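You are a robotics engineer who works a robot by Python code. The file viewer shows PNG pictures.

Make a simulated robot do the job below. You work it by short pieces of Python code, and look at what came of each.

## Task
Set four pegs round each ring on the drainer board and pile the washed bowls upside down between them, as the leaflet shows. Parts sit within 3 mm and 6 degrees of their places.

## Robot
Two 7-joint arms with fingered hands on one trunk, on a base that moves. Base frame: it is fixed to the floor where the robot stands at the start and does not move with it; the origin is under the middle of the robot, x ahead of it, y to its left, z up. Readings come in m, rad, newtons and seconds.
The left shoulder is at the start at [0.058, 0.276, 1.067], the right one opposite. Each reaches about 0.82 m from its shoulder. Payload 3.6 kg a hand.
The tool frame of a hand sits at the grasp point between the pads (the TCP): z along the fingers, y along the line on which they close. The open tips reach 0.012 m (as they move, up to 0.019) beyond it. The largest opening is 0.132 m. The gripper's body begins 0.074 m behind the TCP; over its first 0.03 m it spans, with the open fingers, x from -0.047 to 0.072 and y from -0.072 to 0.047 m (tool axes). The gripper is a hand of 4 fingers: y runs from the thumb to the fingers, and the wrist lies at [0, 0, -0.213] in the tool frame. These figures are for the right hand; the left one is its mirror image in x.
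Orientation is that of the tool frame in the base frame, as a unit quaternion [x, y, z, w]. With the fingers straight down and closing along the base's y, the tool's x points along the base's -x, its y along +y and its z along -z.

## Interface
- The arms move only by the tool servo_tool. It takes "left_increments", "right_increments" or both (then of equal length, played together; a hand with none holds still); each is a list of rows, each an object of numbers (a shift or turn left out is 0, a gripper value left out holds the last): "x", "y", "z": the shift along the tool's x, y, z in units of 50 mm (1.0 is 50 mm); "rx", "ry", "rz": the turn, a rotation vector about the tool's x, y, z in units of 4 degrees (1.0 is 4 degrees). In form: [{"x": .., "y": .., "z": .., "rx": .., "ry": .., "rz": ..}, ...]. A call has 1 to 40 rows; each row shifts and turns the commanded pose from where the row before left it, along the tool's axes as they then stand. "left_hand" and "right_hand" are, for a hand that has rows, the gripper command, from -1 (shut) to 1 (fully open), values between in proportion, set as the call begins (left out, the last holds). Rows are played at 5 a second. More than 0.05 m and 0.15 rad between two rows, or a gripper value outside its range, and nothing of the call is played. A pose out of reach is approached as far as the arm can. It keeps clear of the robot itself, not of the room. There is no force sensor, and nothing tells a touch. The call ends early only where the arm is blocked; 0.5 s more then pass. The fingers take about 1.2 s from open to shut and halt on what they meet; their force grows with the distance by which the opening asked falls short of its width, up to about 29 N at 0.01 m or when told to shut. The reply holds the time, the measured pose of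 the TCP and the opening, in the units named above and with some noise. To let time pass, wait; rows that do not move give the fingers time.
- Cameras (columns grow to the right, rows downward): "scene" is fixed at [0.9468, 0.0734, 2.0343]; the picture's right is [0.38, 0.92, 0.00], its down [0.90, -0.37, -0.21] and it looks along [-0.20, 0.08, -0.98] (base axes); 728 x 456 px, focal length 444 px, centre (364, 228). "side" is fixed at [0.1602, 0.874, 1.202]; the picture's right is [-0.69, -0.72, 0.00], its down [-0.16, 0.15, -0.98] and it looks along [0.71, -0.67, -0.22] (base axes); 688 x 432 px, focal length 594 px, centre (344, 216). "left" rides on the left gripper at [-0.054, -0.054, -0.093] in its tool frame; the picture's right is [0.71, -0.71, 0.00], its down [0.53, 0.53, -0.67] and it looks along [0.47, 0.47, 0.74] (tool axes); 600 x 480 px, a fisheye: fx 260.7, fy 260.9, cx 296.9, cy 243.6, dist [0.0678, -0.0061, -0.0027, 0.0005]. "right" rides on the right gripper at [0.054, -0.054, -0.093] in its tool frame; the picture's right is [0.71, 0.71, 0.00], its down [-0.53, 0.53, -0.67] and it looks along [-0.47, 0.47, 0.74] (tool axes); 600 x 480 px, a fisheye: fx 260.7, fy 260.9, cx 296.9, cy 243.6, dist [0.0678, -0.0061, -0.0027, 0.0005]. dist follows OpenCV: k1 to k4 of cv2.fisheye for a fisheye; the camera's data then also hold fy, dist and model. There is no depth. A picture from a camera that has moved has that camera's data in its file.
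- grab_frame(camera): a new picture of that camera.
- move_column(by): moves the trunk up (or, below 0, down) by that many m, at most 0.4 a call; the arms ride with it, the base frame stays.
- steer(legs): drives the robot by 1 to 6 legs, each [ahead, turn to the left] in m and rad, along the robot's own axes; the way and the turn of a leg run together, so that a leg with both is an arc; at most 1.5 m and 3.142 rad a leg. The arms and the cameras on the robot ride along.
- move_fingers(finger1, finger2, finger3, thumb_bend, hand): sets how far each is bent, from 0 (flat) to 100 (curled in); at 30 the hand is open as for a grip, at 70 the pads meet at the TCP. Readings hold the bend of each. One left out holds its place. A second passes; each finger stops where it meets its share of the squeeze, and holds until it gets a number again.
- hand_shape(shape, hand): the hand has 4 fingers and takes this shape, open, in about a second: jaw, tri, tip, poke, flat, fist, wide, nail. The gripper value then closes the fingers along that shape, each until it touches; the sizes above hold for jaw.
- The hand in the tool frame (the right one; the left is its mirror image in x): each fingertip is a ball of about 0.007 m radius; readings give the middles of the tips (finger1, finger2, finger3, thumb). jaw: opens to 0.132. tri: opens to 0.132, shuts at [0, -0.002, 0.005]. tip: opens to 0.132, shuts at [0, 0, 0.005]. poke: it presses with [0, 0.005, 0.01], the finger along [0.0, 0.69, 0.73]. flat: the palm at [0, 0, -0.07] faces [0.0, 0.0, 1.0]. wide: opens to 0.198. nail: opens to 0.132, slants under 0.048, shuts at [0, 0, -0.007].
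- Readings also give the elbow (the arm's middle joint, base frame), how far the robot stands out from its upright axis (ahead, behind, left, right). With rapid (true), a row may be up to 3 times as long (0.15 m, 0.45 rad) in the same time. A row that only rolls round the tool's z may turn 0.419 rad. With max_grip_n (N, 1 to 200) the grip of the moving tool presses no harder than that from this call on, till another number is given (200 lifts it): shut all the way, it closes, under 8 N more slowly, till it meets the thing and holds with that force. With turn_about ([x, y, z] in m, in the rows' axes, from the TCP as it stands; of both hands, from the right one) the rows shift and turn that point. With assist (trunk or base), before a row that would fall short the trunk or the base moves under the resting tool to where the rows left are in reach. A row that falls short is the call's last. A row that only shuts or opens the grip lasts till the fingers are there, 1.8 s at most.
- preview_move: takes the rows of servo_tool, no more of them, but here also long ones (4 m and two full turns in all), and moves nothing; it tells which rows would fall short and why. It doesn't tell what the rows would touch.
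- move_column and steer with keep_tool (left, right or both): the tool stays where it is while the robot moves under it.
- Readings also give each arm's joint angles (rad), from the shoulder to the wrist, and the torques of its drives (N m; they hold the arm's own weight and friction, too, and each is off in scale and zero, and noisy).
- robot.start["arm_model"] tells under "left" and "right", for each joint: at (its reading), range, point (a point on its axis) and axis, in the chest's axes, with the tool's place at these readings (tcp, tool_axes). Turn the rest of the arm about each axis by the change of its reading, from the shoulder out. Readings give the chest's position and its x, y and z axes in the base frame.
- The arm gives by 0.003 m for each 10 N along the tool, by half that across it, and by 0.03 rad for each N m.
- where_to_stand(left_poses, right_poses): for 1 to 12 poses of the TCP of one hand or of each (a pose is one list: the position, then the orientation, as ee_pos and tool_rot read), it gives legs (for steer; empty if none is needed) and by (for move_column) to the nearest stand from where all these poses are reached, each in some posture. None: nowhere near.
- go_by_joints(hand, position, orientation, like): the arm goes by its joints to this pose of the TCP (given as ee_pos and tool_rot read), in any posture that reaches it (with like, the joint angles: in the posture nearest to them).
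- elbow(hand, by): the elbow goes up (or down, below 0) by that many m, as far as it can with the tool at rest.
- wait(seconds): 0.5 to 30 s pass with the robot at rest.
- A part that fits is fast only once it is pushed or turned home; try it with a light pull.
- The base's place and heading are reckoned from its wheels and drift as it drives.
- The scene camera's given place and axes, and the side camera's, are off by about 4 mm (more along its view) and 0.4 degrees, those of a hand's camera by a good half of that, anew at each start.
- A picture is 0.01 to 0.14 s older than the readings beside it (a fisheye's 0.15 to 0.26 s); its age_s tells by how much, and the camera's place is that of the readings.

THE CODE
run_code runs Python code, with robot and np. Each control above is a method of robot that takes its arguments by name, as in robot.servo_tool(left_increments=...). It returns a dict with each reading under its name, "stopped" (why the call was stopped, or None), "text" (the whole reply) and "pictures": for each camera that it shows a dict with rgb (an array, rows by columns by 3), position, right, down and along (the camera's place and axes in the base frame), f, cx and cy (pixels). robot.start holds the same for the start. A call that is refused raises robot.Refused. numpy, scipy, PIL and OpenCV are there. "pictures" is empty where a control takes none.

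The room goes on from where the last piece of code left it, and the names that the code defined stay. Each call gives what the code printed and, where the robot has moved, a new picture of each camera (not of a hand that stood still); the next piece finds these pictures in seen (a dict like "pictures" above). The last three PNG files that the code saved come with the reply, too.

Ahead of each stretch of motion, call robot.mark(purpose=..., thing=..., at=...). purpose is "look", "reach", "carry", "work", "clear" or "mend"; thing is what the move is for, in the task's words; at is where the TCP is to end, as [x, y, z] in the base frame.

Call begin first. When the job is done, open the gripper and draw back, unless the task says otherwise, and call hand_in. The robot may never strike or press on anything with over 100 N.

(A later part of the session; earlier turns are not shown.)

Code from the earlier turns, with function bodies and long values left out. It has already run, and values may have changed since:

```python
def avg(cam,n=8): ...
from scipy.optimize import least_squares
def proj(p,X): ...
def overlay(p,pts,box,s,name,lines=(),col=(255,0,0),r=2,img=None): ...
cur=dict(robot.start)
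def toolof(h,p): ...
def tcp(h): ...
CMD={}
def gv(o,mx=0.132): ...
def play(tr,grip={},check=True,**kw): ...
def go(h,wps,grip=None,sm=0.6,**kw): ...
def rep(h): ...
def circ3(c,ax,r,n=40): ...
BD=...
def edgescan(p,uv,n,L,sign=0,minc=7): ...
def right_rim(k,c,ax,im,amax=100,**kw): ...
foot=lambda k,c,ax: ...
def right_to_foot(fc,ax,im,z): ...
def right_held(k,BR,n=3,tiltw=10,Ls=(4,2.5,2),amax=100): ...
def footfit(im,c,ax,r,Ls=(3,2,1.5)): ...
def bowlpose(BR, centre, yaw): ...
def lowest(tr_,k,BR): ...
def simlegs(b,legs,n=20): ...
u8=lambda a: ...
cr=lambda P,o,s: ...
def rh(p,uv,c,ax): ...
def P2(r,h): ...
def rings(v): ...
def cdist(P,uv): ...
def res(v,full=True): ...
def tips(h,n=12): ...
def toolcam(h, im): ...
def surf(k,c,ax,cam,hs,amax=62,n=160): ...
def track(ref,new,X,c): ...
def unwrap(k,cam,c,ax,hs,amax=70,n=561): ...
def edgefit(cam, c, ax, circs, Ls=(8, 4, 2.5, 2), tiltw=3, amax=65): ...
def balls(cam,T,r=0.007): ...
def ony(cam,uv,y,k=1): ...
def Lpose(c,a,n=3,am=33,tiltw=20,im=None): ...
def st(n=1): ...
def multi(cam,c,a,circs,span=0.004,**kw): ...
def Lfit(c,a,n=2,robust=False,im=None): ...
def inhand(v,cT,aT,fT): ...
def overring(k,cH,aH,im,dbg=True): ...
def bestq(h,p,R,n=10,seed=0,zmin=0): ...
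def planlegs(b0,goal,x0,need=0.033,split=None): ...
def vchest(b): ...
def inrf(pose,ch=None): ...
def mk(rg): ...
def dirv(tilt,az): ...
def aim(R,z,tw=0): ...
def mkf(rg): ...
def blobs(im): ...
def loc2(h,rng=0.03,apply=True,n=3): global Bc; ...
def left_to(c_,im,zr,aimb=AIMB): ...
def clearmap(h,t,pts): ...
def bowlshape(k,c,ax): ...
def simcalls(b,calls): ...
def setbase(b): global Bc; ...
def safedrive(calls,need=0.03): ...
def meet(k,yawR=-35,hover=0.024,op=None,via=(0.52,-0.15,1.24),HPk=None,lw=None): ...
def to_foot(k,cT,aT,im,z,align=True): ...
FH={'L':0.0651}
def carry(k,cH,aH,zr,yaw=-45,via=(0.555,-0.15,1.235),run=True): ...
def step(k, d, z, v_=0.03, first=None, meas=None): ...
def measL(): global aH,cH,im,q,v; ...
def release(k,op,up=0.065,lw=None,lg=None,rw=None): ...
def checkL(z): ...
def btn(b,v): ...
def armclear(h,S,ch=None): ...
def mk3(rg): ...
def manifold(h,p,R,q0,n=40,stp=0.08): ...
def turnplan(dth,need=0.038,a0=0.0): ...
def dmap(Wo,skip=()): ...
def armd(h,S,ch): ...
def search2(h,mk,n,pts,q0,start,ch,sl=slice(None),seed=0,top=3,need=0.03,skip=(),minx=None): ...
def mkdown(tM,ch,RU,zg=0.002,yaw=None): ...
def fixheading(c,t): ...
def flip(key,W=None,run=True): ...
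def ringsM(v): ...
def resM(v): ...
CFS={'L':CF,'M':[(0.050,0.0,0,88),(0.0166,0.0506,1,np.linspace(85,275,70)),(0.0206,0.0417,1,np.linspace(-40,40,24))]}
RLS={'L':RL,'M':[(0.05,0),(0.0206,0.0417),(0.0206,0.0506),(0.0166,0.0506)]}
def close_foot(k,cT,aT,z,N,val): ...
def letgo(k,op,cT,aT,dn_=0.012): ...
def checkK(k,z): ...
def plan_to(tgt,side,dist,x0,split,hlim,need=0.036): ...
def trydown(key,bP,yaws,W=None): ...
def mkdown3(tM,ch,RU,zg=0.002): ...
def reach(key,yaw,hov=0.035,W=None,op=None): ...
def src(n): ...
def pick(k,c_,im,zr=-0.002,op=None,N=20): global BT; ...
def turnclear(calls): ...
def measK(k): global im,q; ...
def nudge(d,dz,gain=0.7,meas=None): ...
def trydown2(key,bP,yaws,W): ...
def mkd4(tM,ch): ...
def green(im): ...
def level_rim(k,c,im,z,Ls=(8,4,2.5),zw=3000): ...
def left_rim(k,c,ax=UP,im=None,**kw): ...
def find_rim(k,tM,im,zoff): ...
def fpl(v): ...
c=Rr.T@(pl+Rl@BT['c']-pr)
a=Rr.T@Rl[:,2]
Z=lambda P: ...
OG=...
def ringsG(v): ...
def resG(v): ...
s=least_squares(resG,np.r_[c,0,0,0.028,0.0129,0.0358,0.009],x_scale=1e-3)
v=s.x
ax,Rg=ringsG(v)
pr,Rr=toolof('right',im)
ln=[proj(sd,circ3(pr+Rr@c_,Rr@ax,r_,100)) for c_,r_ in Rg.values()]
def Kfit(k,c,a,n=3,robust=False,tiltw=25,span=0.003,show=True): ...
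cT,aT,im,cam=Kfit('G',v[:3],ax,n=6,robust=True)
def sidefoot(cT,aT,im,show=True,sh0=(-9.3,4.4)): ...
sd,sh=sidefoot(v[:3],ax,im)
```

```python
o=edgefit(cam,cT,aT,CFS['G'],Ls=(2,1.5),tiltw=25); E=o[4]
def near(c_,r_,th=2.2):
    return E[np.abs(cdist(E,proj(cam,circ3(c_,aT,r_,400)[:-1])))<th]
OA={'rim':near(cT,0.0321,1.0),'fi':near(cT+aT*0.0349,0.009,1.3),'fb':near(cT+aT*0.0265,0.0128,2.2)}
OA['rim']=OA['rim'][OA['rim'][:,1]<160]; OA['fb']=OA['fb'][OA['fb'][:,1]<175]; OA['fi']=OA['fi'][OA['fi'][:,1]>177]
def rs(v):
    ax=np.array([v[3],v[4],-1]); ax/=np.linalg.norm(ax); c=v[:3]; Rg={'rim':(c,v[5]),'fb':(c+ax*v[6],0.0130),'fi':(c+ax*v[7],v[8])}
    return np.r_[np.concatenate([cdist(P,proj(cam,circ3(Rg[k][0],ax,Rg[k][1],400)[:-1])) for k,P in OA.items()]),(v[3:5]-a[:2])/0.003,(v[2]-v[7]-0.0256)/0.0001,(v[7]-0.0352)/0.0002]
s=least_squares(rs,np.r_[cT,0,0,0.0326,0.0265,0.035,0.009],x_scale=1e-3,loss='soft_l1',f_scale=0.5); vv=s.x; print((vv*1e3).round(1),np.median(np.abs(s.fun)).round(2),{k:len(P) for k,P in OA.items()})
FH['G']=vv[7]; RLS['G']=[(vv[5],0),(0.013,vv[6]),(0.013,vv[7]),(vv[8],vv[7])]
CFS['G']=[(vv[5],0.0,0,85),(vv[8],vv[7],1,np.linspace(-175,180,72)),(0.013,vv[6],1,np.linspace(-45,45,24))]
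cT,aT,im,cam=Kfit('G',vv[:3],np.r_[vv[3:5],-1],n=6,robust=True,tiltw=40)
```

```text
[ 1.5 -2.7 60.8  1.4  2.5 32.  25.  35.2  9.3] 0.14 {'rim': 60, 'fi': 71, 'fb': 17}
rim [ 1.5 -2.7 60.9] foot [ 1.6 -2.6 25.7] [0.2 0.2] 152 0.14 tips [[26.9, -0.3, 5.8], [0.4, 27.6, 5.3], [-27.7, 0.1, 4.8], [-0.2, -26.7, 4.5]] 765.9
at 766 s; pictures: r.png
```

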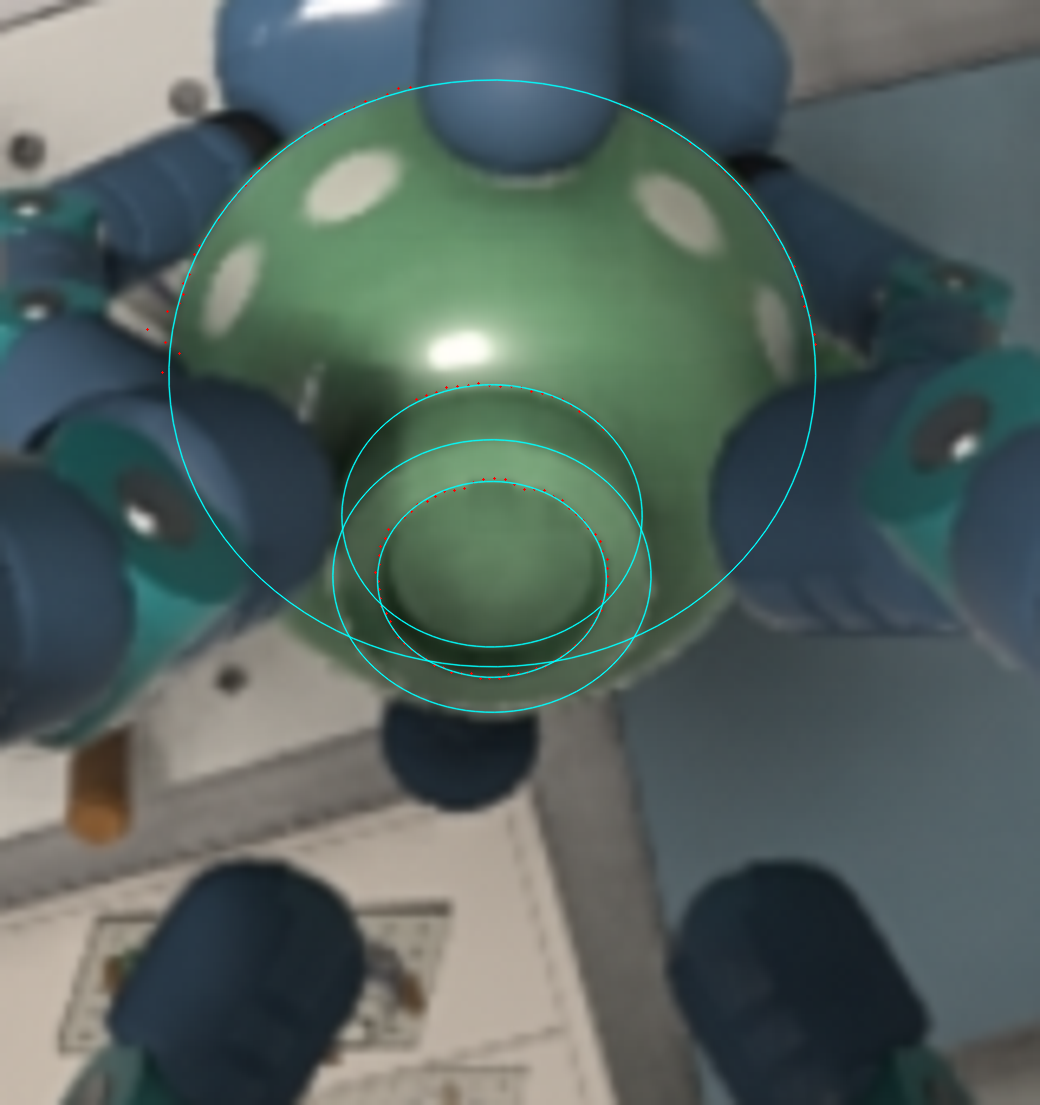

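```python
p,R,cw,aw=to_foot('G',cT,aT,im,0.003,align=False)
go('right',[(p,R,0.04)],grip=gv(0.035),check=False)
pr,Rr=tcp('right'); cT,aT,im,cam=Kfit('G',Rr.T@(cw-pr),Rr.T@aw,n=5,robust=True,tiltw=40)
def sidecrop(cT,aT,im,sh=(-9.2,4.1)):
    sd=avg('side',8); pr,Rr=toolof('right',im); u=(proj(sd,pr+Rr@(cT+aT*FH['G']))[0]+sh).astype(int)
    overlay(sd,[],(u[0]-30,u[1]-20,u[0]+30,u[1]+32),18,'s.png')
sidecrop(cT,aT,im)
```

```text
right tcp [0.6312 0.0131 1.2154] err mm [-0.1 -1.8  0.2] rot err deg [-0.01 -0.03 -0.13] open 0.0348 t 767.8
rim [ 1.6  0.3 38.9] foot [1.6 0.5 3.7] [-0.   0.4] 153 0.16 tips [[24.5, 0.6, 4.9], [-0.3, 24.0, 5.5], [-23.8, -0.2, 5.4], [0.3, -23.5, 4.8]] 767.8
at 768 s; pictures: scene, right, side, r.png, s.png
```

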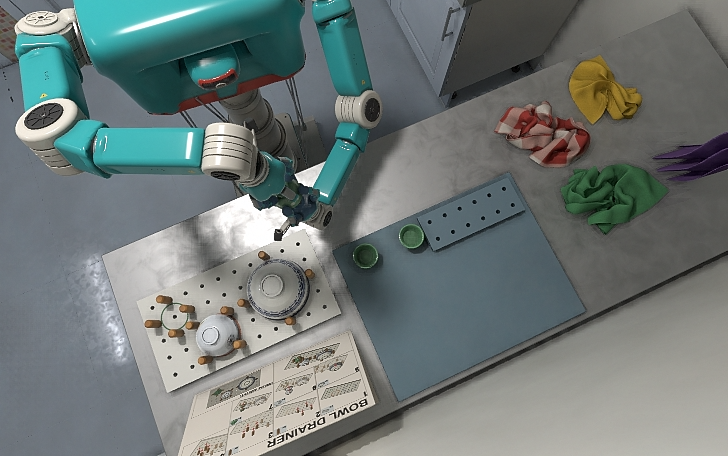

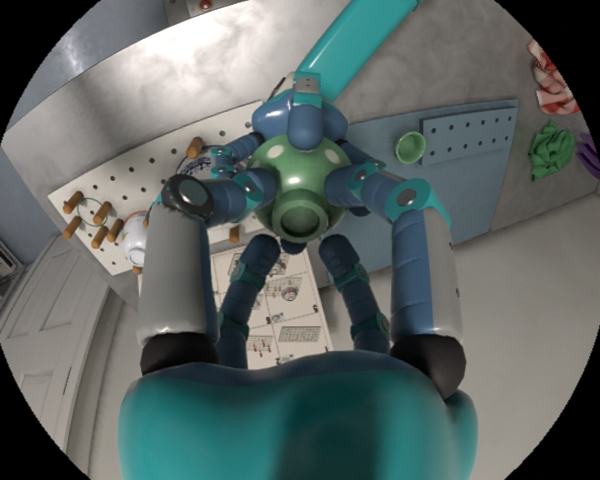

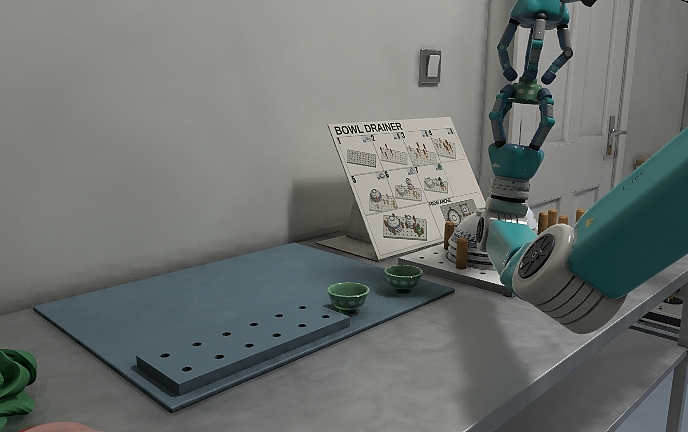

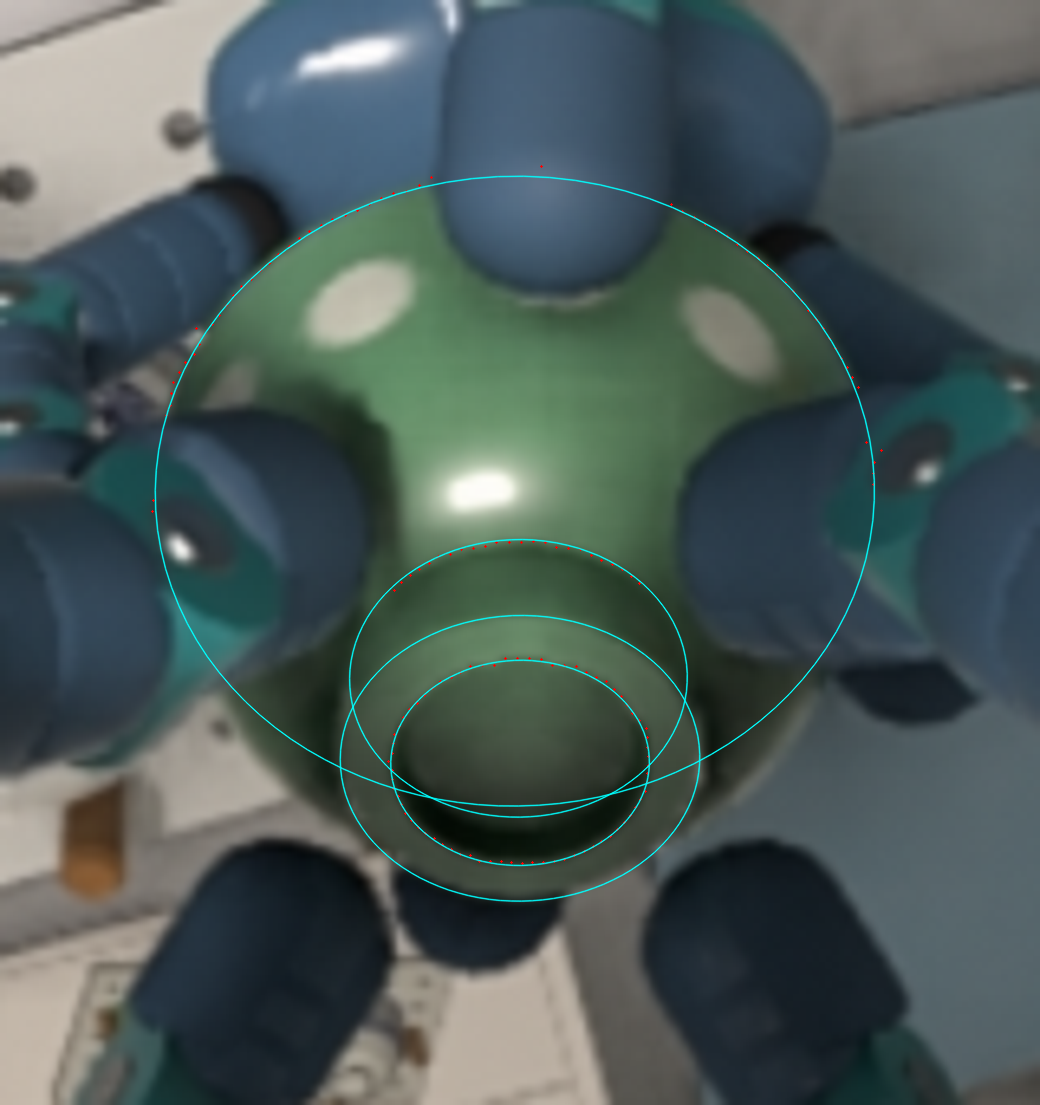

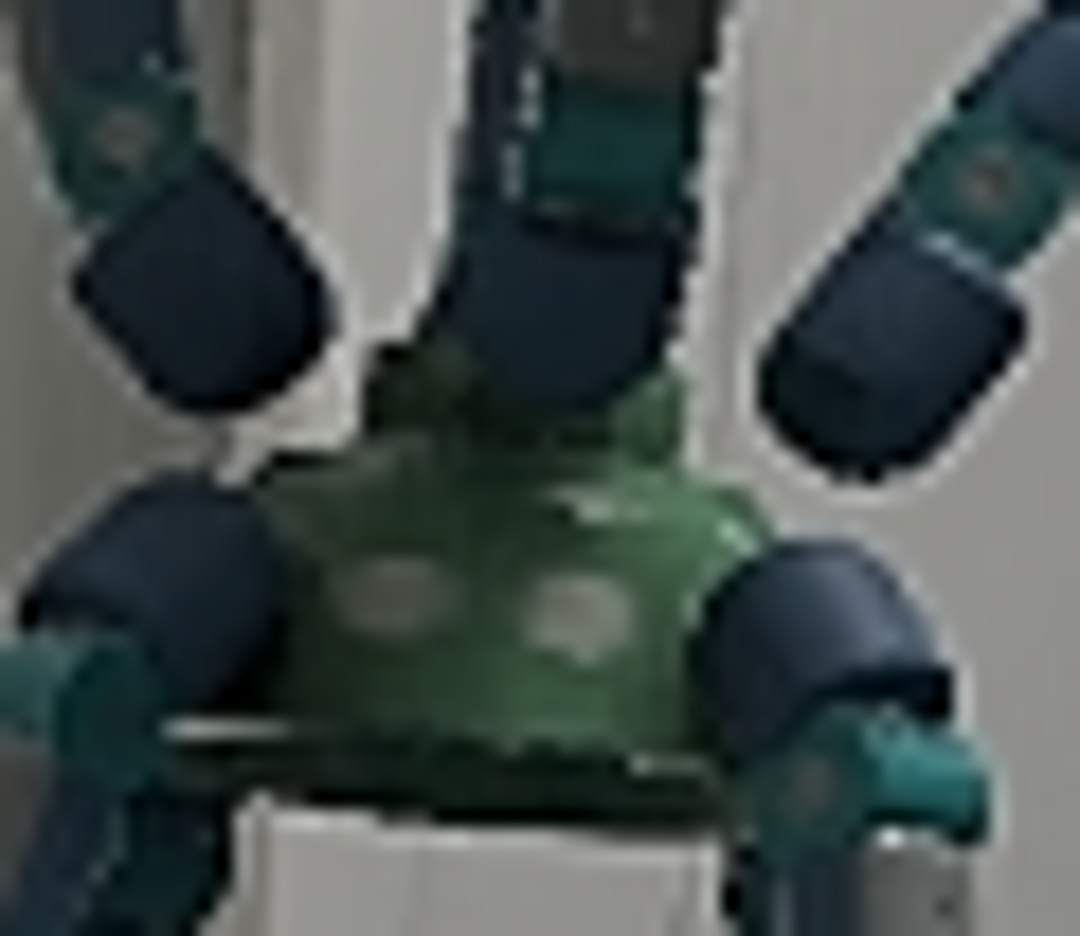

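```python
def close_foot(k,cT,aT,z,N,val):
    p0,R0=CMD['right']; dv=cT+aT*FH[k]-np.array([0.0015,-0.0002,z])
    if np.hypot(*dv[:2])<0.0013: dv[:2]=0
    else: play({'right':[(p0+R0@dv,R0)]},check=False)
    play({'right':[(p0+R0@dv,R0)]*6},{'right':val},check=False,max_grip_n=N); rep('right')
    return Kfit(k,cT-dv,aT,n=5,tiltw=40 if k=='G' else 25)
cT,aT,im,cam=close_foot('G',cT,aT,0.0013,14,gv(0.010)); sidecrop(cT,aT,im)
```

```text
right tcp [0.6327 0.013  1.213 ] err mm [ 1.4 -2.3  0.2] rot err deg [ 0.07 -0.14 -0.09] open 0.024 t 769.5
rim [ 2.1 -0.3 36.8] foot [ 2.1 -0.1  1.6] [-0.   0.4] 143 0.18 tips [[17.1, 0.0, 5.1], [0.3, 16.8, 3.9], [-17.4, 0.0, 5.2], [0.2, -17.0, 4.5]] 769.5
at 770 s; pictures: scene, right, side, r.png, s.png
```

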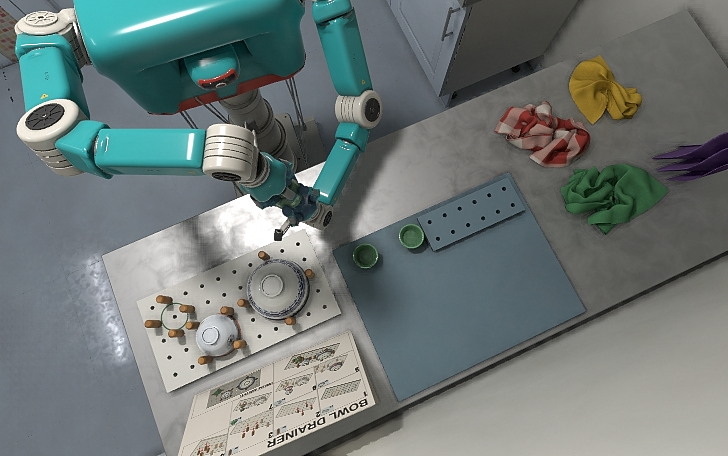

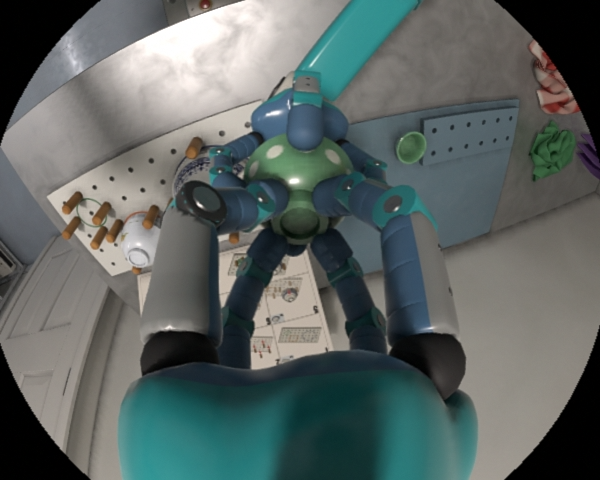

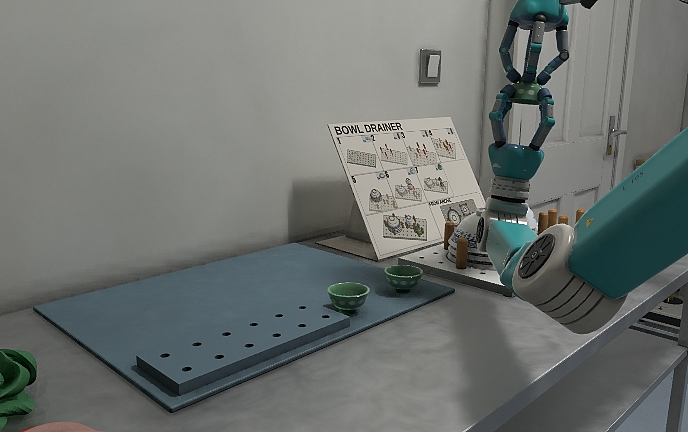

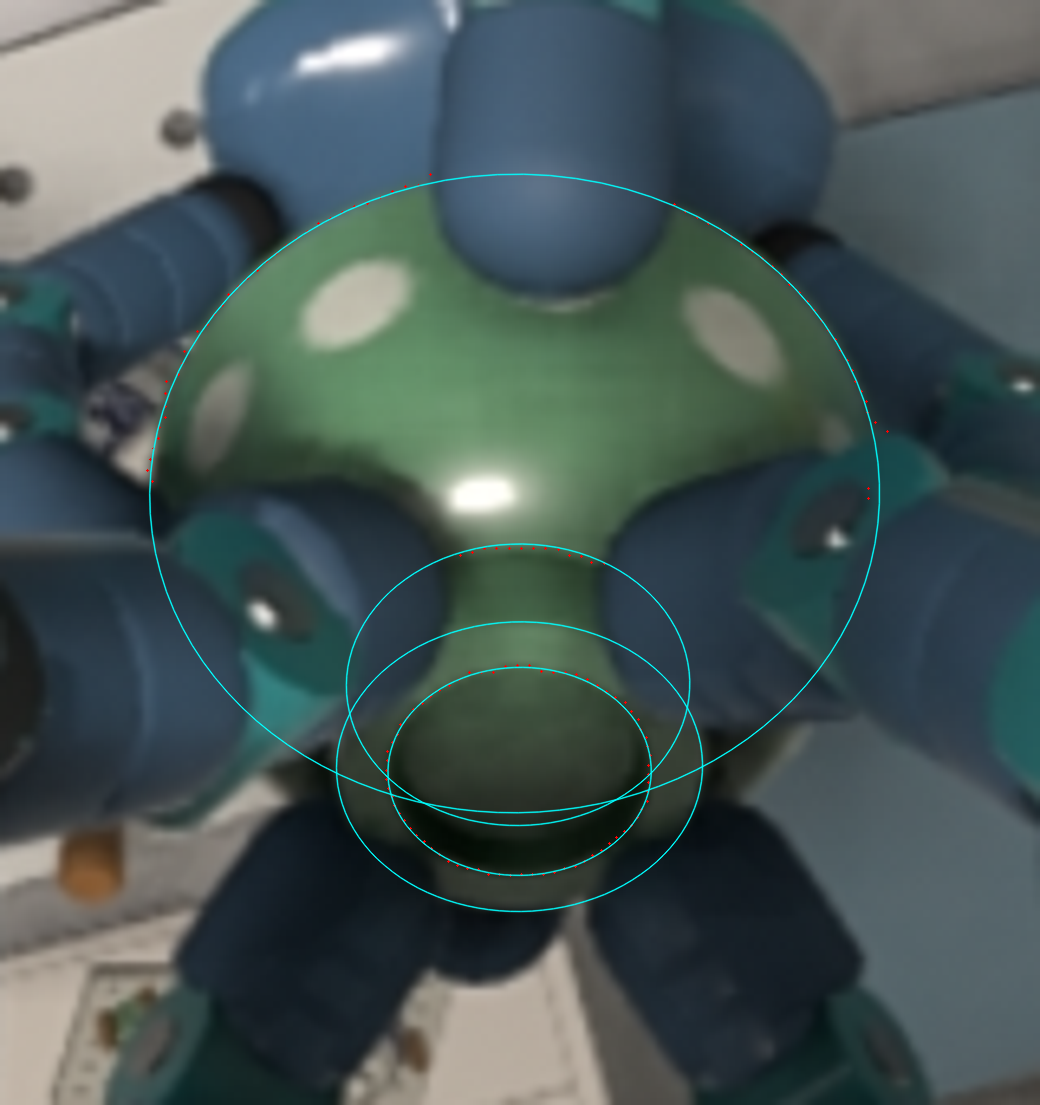

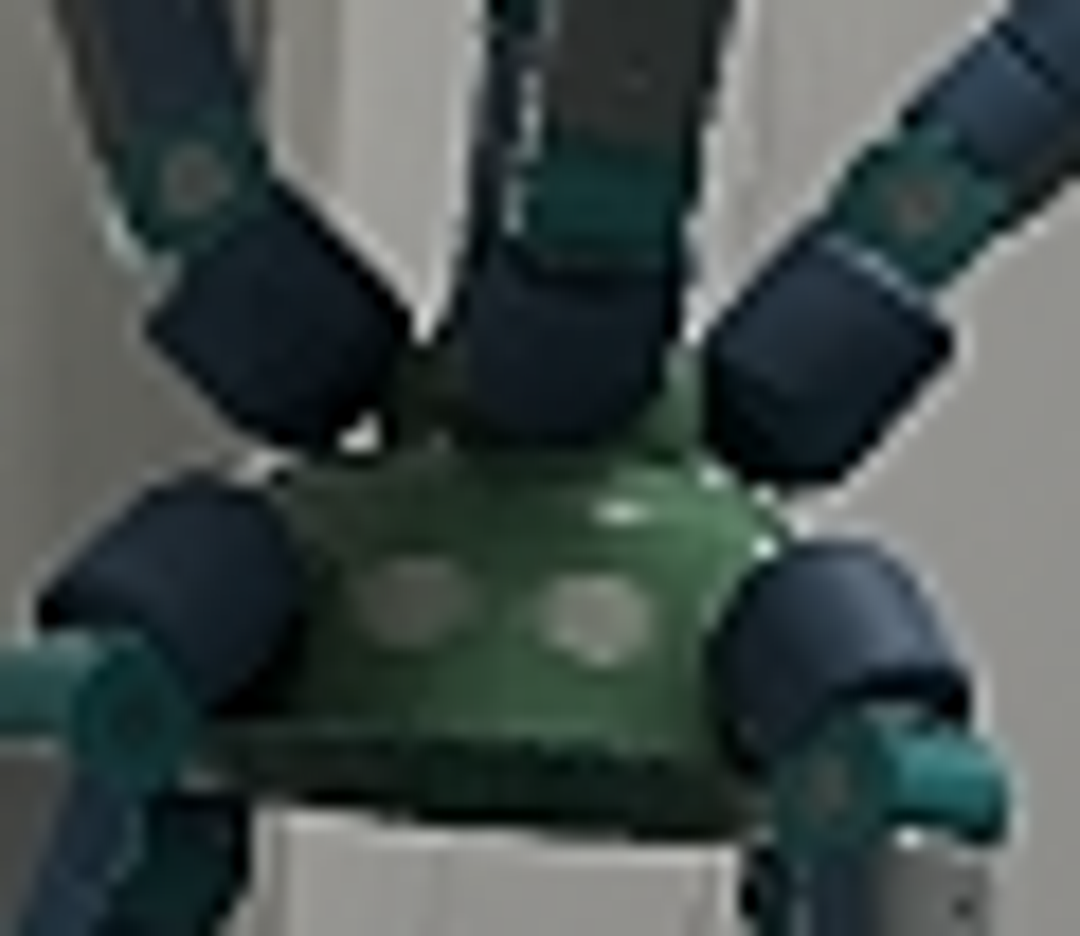

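```python
cH,aH,im,cam=letgo('G',0.084,cT,aT)
cH,aH,im,cam=Kfit('G',cH,aH,n=8,tiltw=40)
im2,b=loc2('right',rng=0.02)
carry('G',cH,aH,0.94,yaw=-44,via=(0.50,-0.12,1.225),run=False)
```

```text
0.0815
rim [ 2.3 -0.3 36.8] foot [ 2.2 -0.2  1.6] [-0.2  0.2] 147 0.17 tips [[17.1, 0.0, 5.1], [0.3, 16.8, 3.9], [-17.4, 0.0, 5.2], [0.2, -17.0, 4.5]] 772.7
rim [ 2.2 -0.3 36.9] foot [ 2.1 -0.2  1.7] [-0.2  0.2] 150 0.16 tips [[17.1, 0.0, 5.1], [0.3, 16.8, 3.9], [-17.4, 0.0, 5.2], [0.2, -17.0, 4.5]] 772.7
right holes 14 0.14 [ 0.6675 -0.0174  0.869   0.0149] was [ 0.6658 -0.0153  0.8674  0.014 ] base [ 0.1792 -0.0123 -0.0594]
base [ 0.1792 -0.0123] -3.4 clearance 0.043
right margin 0.27 step 0.06 err 0.000 [ 1.43  0.88 -1.49  1.12  1.72 -1.36 -0.38] elbow min z 1.24
gap to left [0.021 0.021 0.023 0.029 0.032 0.031 0.036 0.034 0.043 0.06  0.083 0.105 0.125 0.145 0.165 0.174 0.186 0.201 0.218 0.236]
{'pileM': 0.054, 'pegs': 0.029}
at 773 s; pictures: scene, left, side, r.png
```

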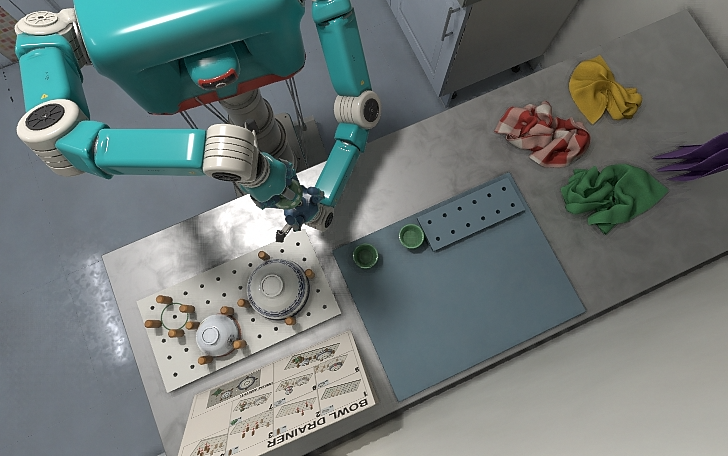

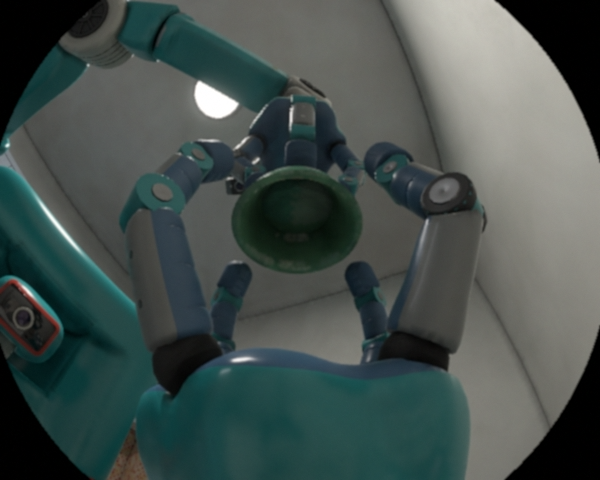

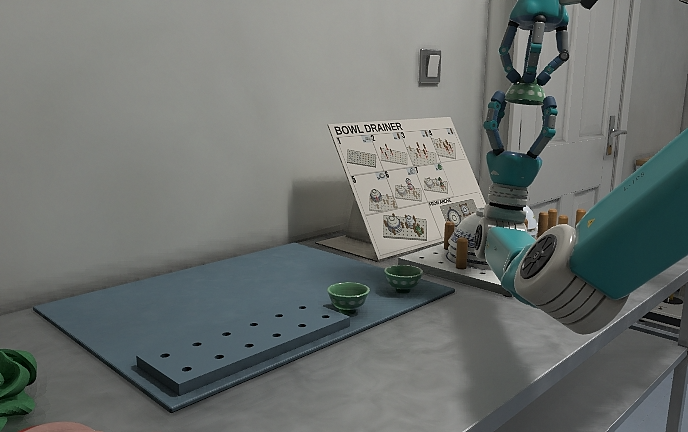

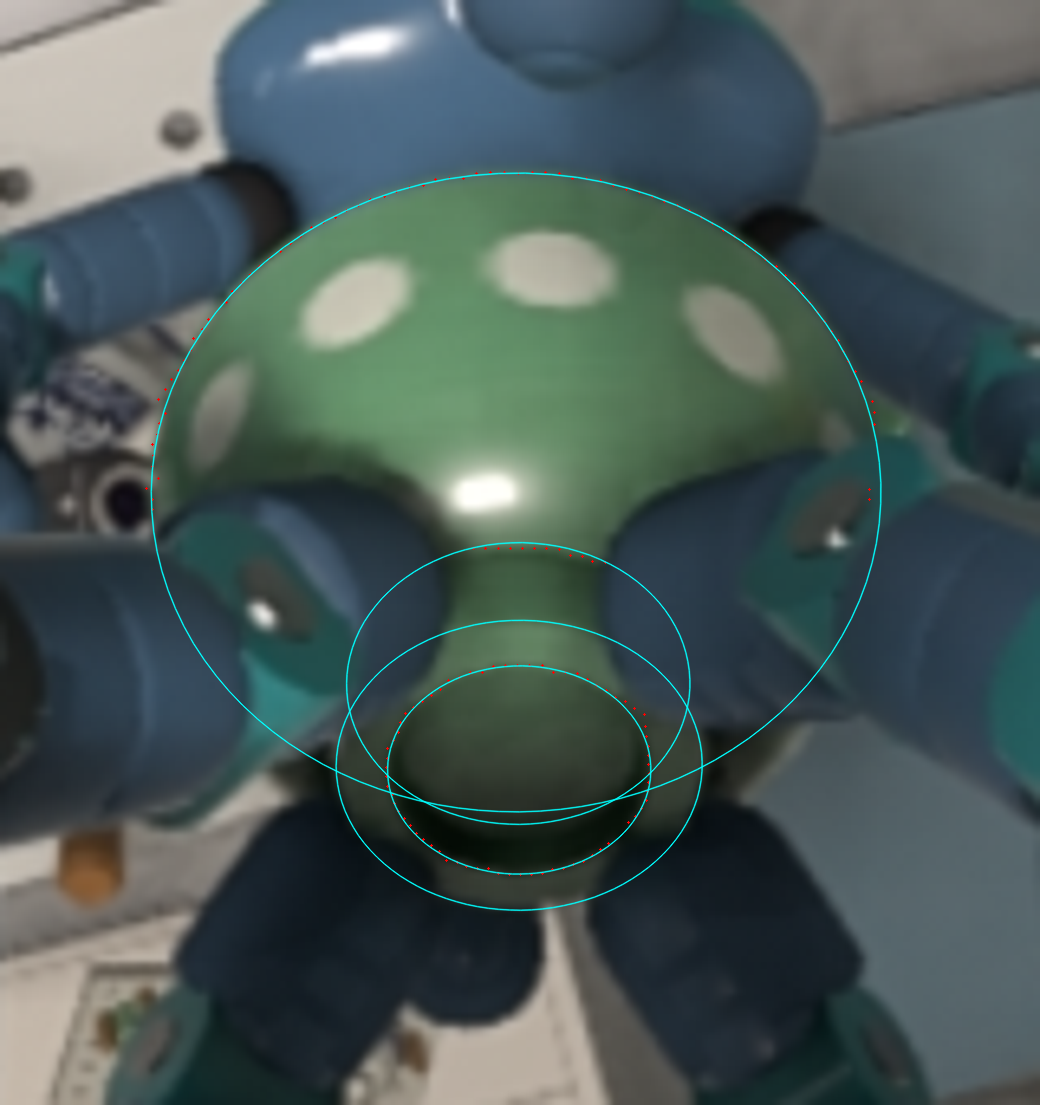

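```python
carry('G',cH,aH,0.938,yaw=-44,via=(0.50,-0.12,1.225))
measG=measK('G'); d=measG()
```

```text
right margin 0.27 step 0.06 err 0.000 [ 1.42  0.88 -1.49  1.12  1.71 -1.36 -0.38] elbow min z 1.24
gap to left [0.021 0.021 0.023 0.029 0.032 0.031 0.036 0.034 0.043 0.061 0.083 0.105 0.126 0.145 0.165 0.174 0.186 0.201 0.218 0.236]
{'pileM': 0.053, 'pegs': 0.027}
right tcp [ 0.7189 -0.3783  0.9746] err mm [-1.4 -1.  -0.2] rot err deg [-0.21 -0.05 -0.19] open 0.0247 t 779.1
rim [ 2.2  0.  36.8] foot [2.2 0.  1.6] [0. 0.] 158 0.16 tips [[16.8, 0.0, 3.8], [0.3, 16.8, 3.9], [-17.1, -0.1, 4.4], [0.2, -17.0, 4.5]] 779.1
holes 10 0.05 bowl-ring mm [ 1.3 -1.2 67.1] tilt [-0.1  0.4] by arm alone [-0.6 -0.3 70.3]
   fresh fit differs by (world) [0.3 0.2 0.1]  arm lag [-1.4 -1.  -0.2]
at 779 s; pictures: scene, right, side, r.png
```

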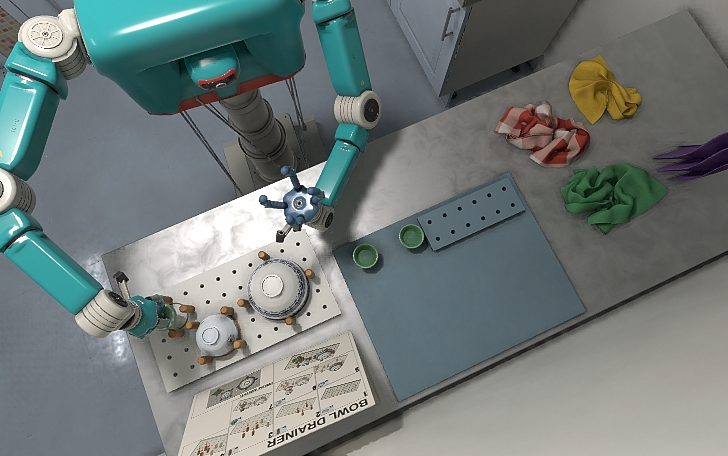

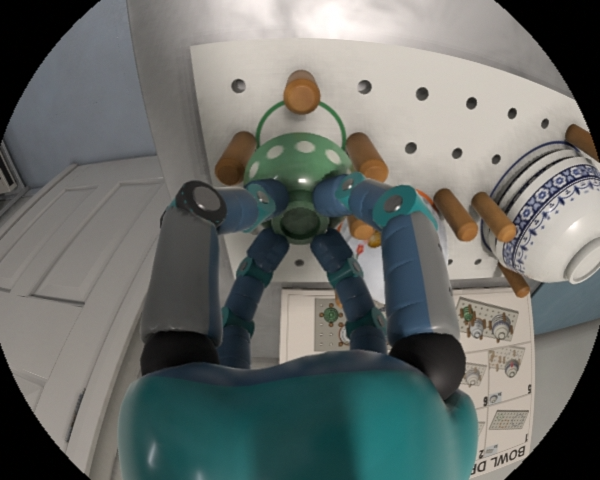

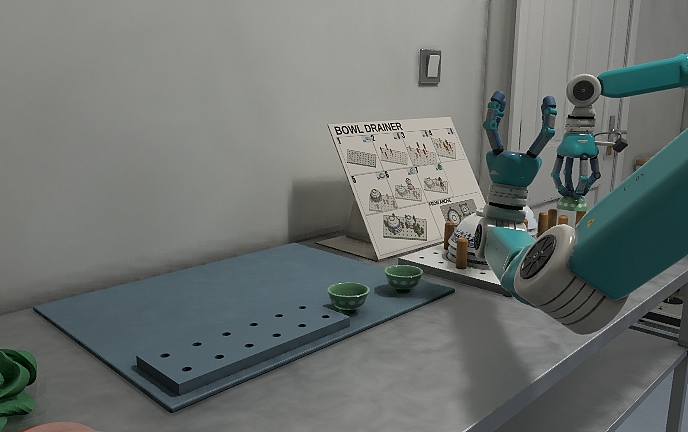

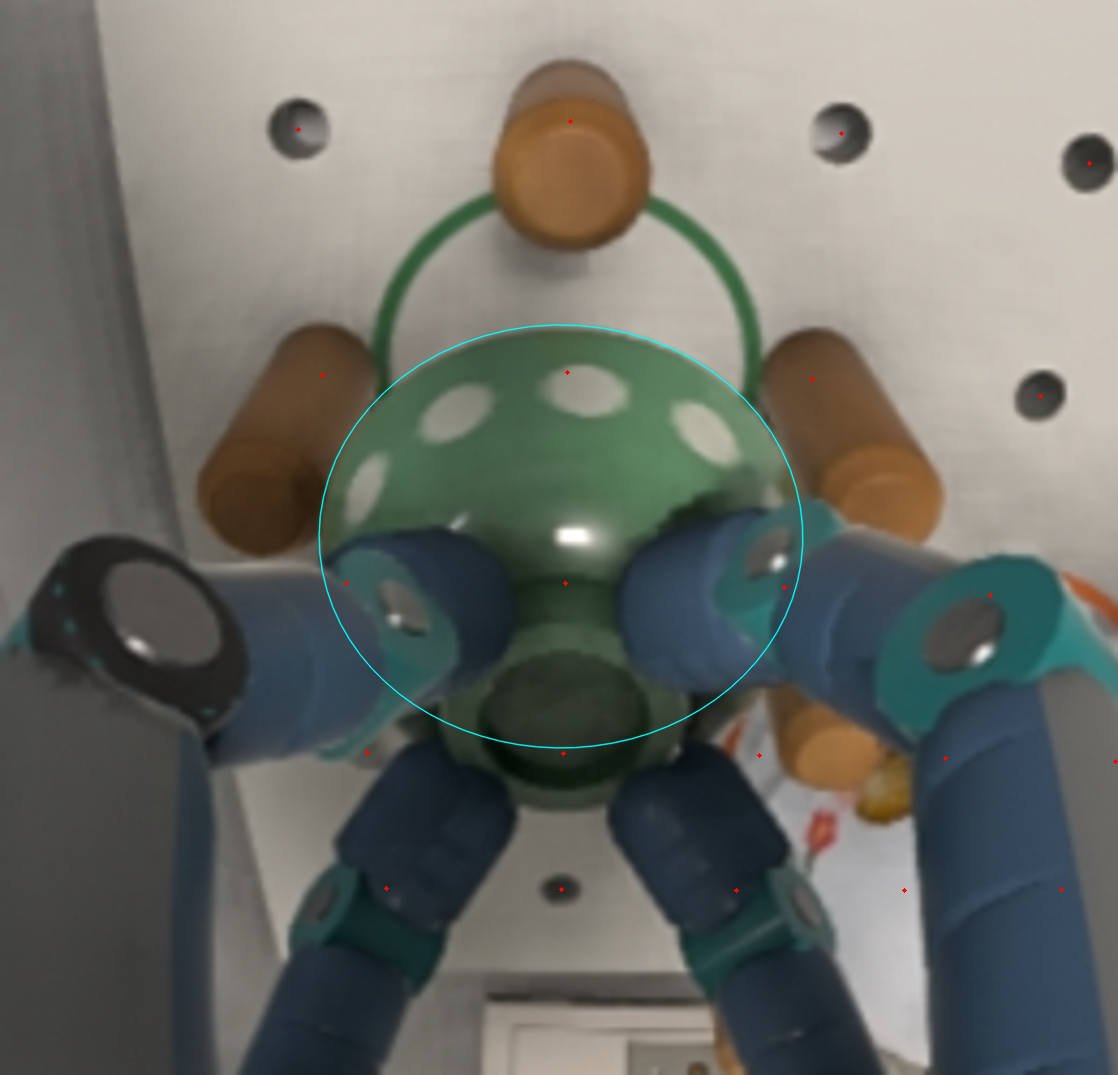

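```python
def nudge(d,dz,gain=0.7,meas=None):
    p0,R0=CMD['right']; mv=np.r_[-gain*d[:2],-dz]; n=max(1,int(np.ceil(np.linalg.norm(mv)/0.004)))
    play({'right':[(p0+mv*(i+1)/n,R0) for i in range(n)]},check=False); return meas()
bias=np.array([0.0005,0.0001,0])
d=nudge(d+bias,0.007,0.8,measG)
for dz in (0.005,0.007):
    e_=d+bias
    if np.abs(e_[:2]).max()>0.0016 or abs(cur['right_fingertips'][0][0])<0.0145: break
    d=nudge(e_*(np.hypot(*e_[:2])>0.0006),dz,0.5,measG)
```

```text
rim [ 2.2 -0.1 36.8] foot [2.1 0.1 1.6] [-0.1  0.4] 162 0.17 tips [[17.2, -1.1, 4.7], [0.3, 16.8, 3.9], [-17.1, -0.1, 4.4], [0.2, -17.0, 4.5]] 780.0
holes 10 0.05 bowl-ring mm [ 0.2 -1.5 60.2] tilt [-0.1  0.4] by arm alone [-1.7 -0.7 62.6]
   fresh fit differs by (world) [0.2 0.1 0.1]  arm lag [-1.1 -2.2 -1. ]
rim [ 2.2 -0.1 36.7] foot [2.2 0.1 1.5] [0.  0.3] 154 0.18 tips [[17.2, -1.1, 4.7], [0.3, 16.8, 3.9], [-17.1, -0.1, 4.4], [0.2, -17.0, 4.5]] 780.9
holes 10 0.06 bowl-ring mm [ 0.3 -1.  55.2] tilt [-0.1  0.4] by arm alone [-0.4 -0.1 58.4]
   fresh fit differs by (world) [0.2 0.1 0.1]  arm lag [ 0.5 -2.3 -0.2]
rim [ 2.2 -0.1 36.7] foot [2.2 0.1 1.5] [0.  0.4] 161 0.18 tips [[17.2, -1.1, 4.7], [0.3, 16.8, 3.9], [-17.1, -0.1, 4.4], [0.2, -17.0, 4.5]] 781.8
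holes 10 0.05 bowl-ring mm [ 0.4 -0.3 48.5] tilt [-0.1  0.4] by arm alone [-1.3  0.6 49.8]
   fresh fit differs by (world) [0.2 0.1 0.1]  arm lag [ 0.  -2.  -1.8]
at 782 s; pictures: scene, right, side, r.png
```

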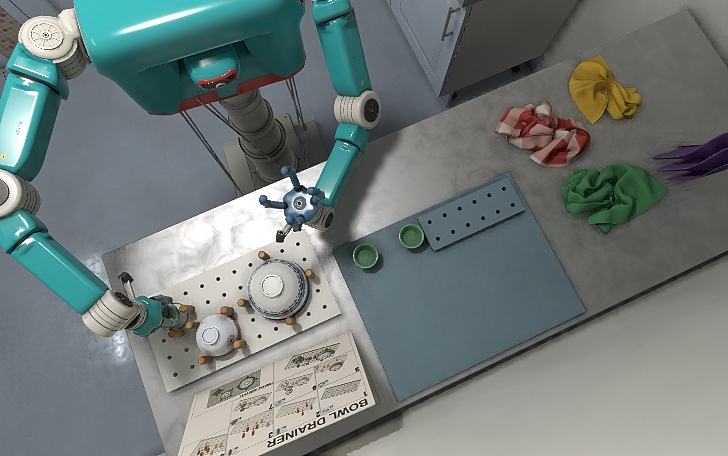

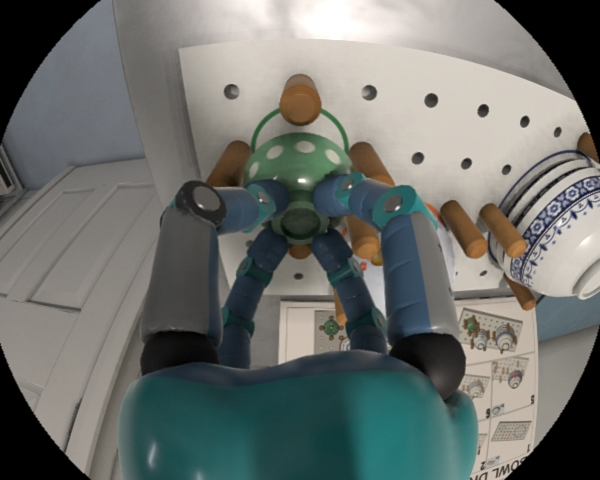

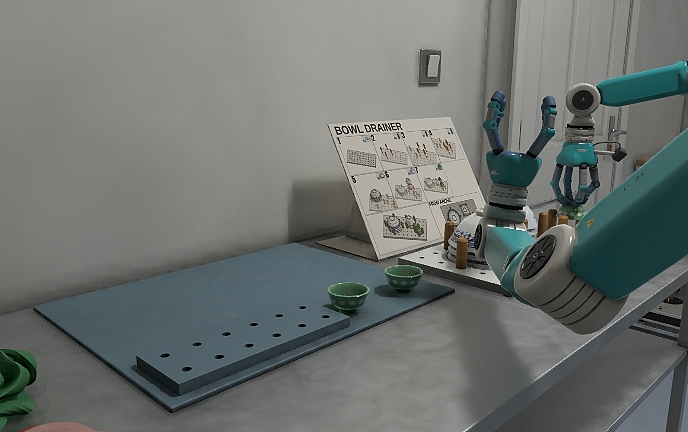

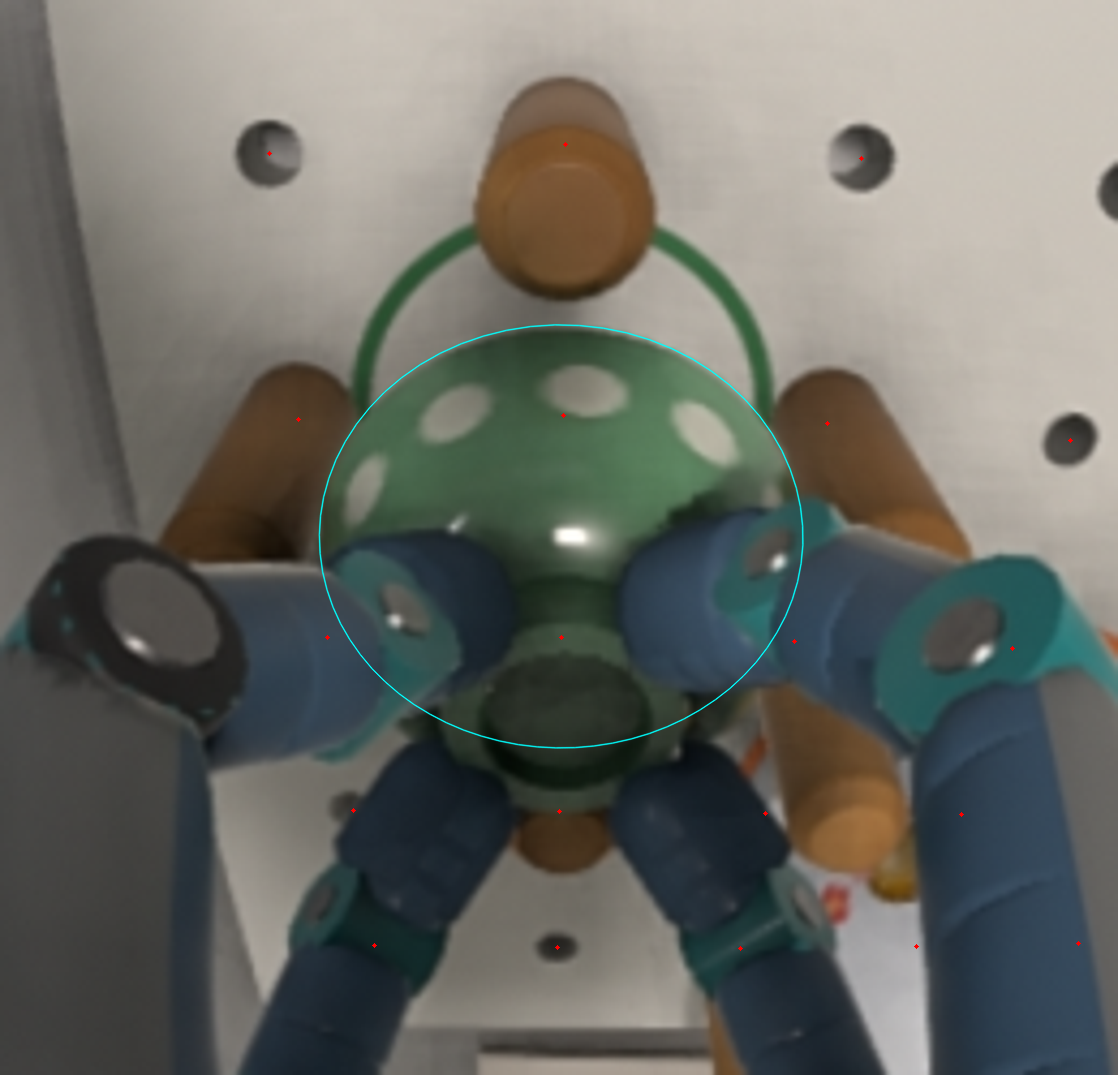

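```python
for z in (0.034,0.020,0.008):
    e_=d+bias
    if np.abs(e_[:2]).max()>0.002 or abs(cur['right_fingertips'][0][0])<0.0145: break
    d=nudge(e_*(np.hypot(*e_[:2])>0.0006),d[2]-z,0.6,measG)
tau0=np.array(cur['right_joint torques'])
```

```text
rim [ 2.2 -0.1 36.8] foot [2.2 0.1 1.6] [0.  0.3] 146 0.19 tips [[17.2, -1.1, 4.7], [0.3, 16.8, 3.9], [-17.1, -0.1, 4.4], [0.2, -17.0, 4.5]] 783.1
holes 10 0.04 bowl-ring mm [-0.7 -0.8 33.7] tilt [-0.   0.4] by arm alone [-2.  -1.3 35.8]
   fresh fit differs by (world) [0.2 0.1 0.1]  arm lag [-0.1 -4.1 -1.2]
rim [ 2.2 -0.1 36.7] foot [2.2 0.1 1.5] [-0.   0.4] 129 0.17 tips [[17.2, -1.1, 4.7], [0.3, 16.8, 3.9], [-17.1, -0.1, 4.4], [0.2, -17.0, 4.5]] 784.4
holes 10 0.06 bowl-ring mm [-0.9 -0.1 21. ] tilt [-0.1  0.4] by arm alone [-2.   1.  23.9]
   fresh fit differs by (world) [0.1 0.1 0.2]  arm lag [-0.2 -2.2  0.6]
rim [ 3.1 -1.2 35.7] foot [ 2.8 -0.5  0.5] [-0.5  1. ] 95 0.31 tips [[17.2, -1.1, 4.7], [0.3, 16.8, 3.9], [-17.1, -0.1, 4.4], [0.2, -17.0, 4.5]] 785.7
holes 9 0.04 bowl-ring mm [-0.6 -0.3  7.7] tilt [-0.1  0.4] by arm alone [-1.   1.  10.2]
   fresh fit differs by (world) [-1.2 -0.   1.2]  arm lag [ 0.8 -2.2 -0.1]
at 786 s; pictures: scene, right, side, r.png
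```

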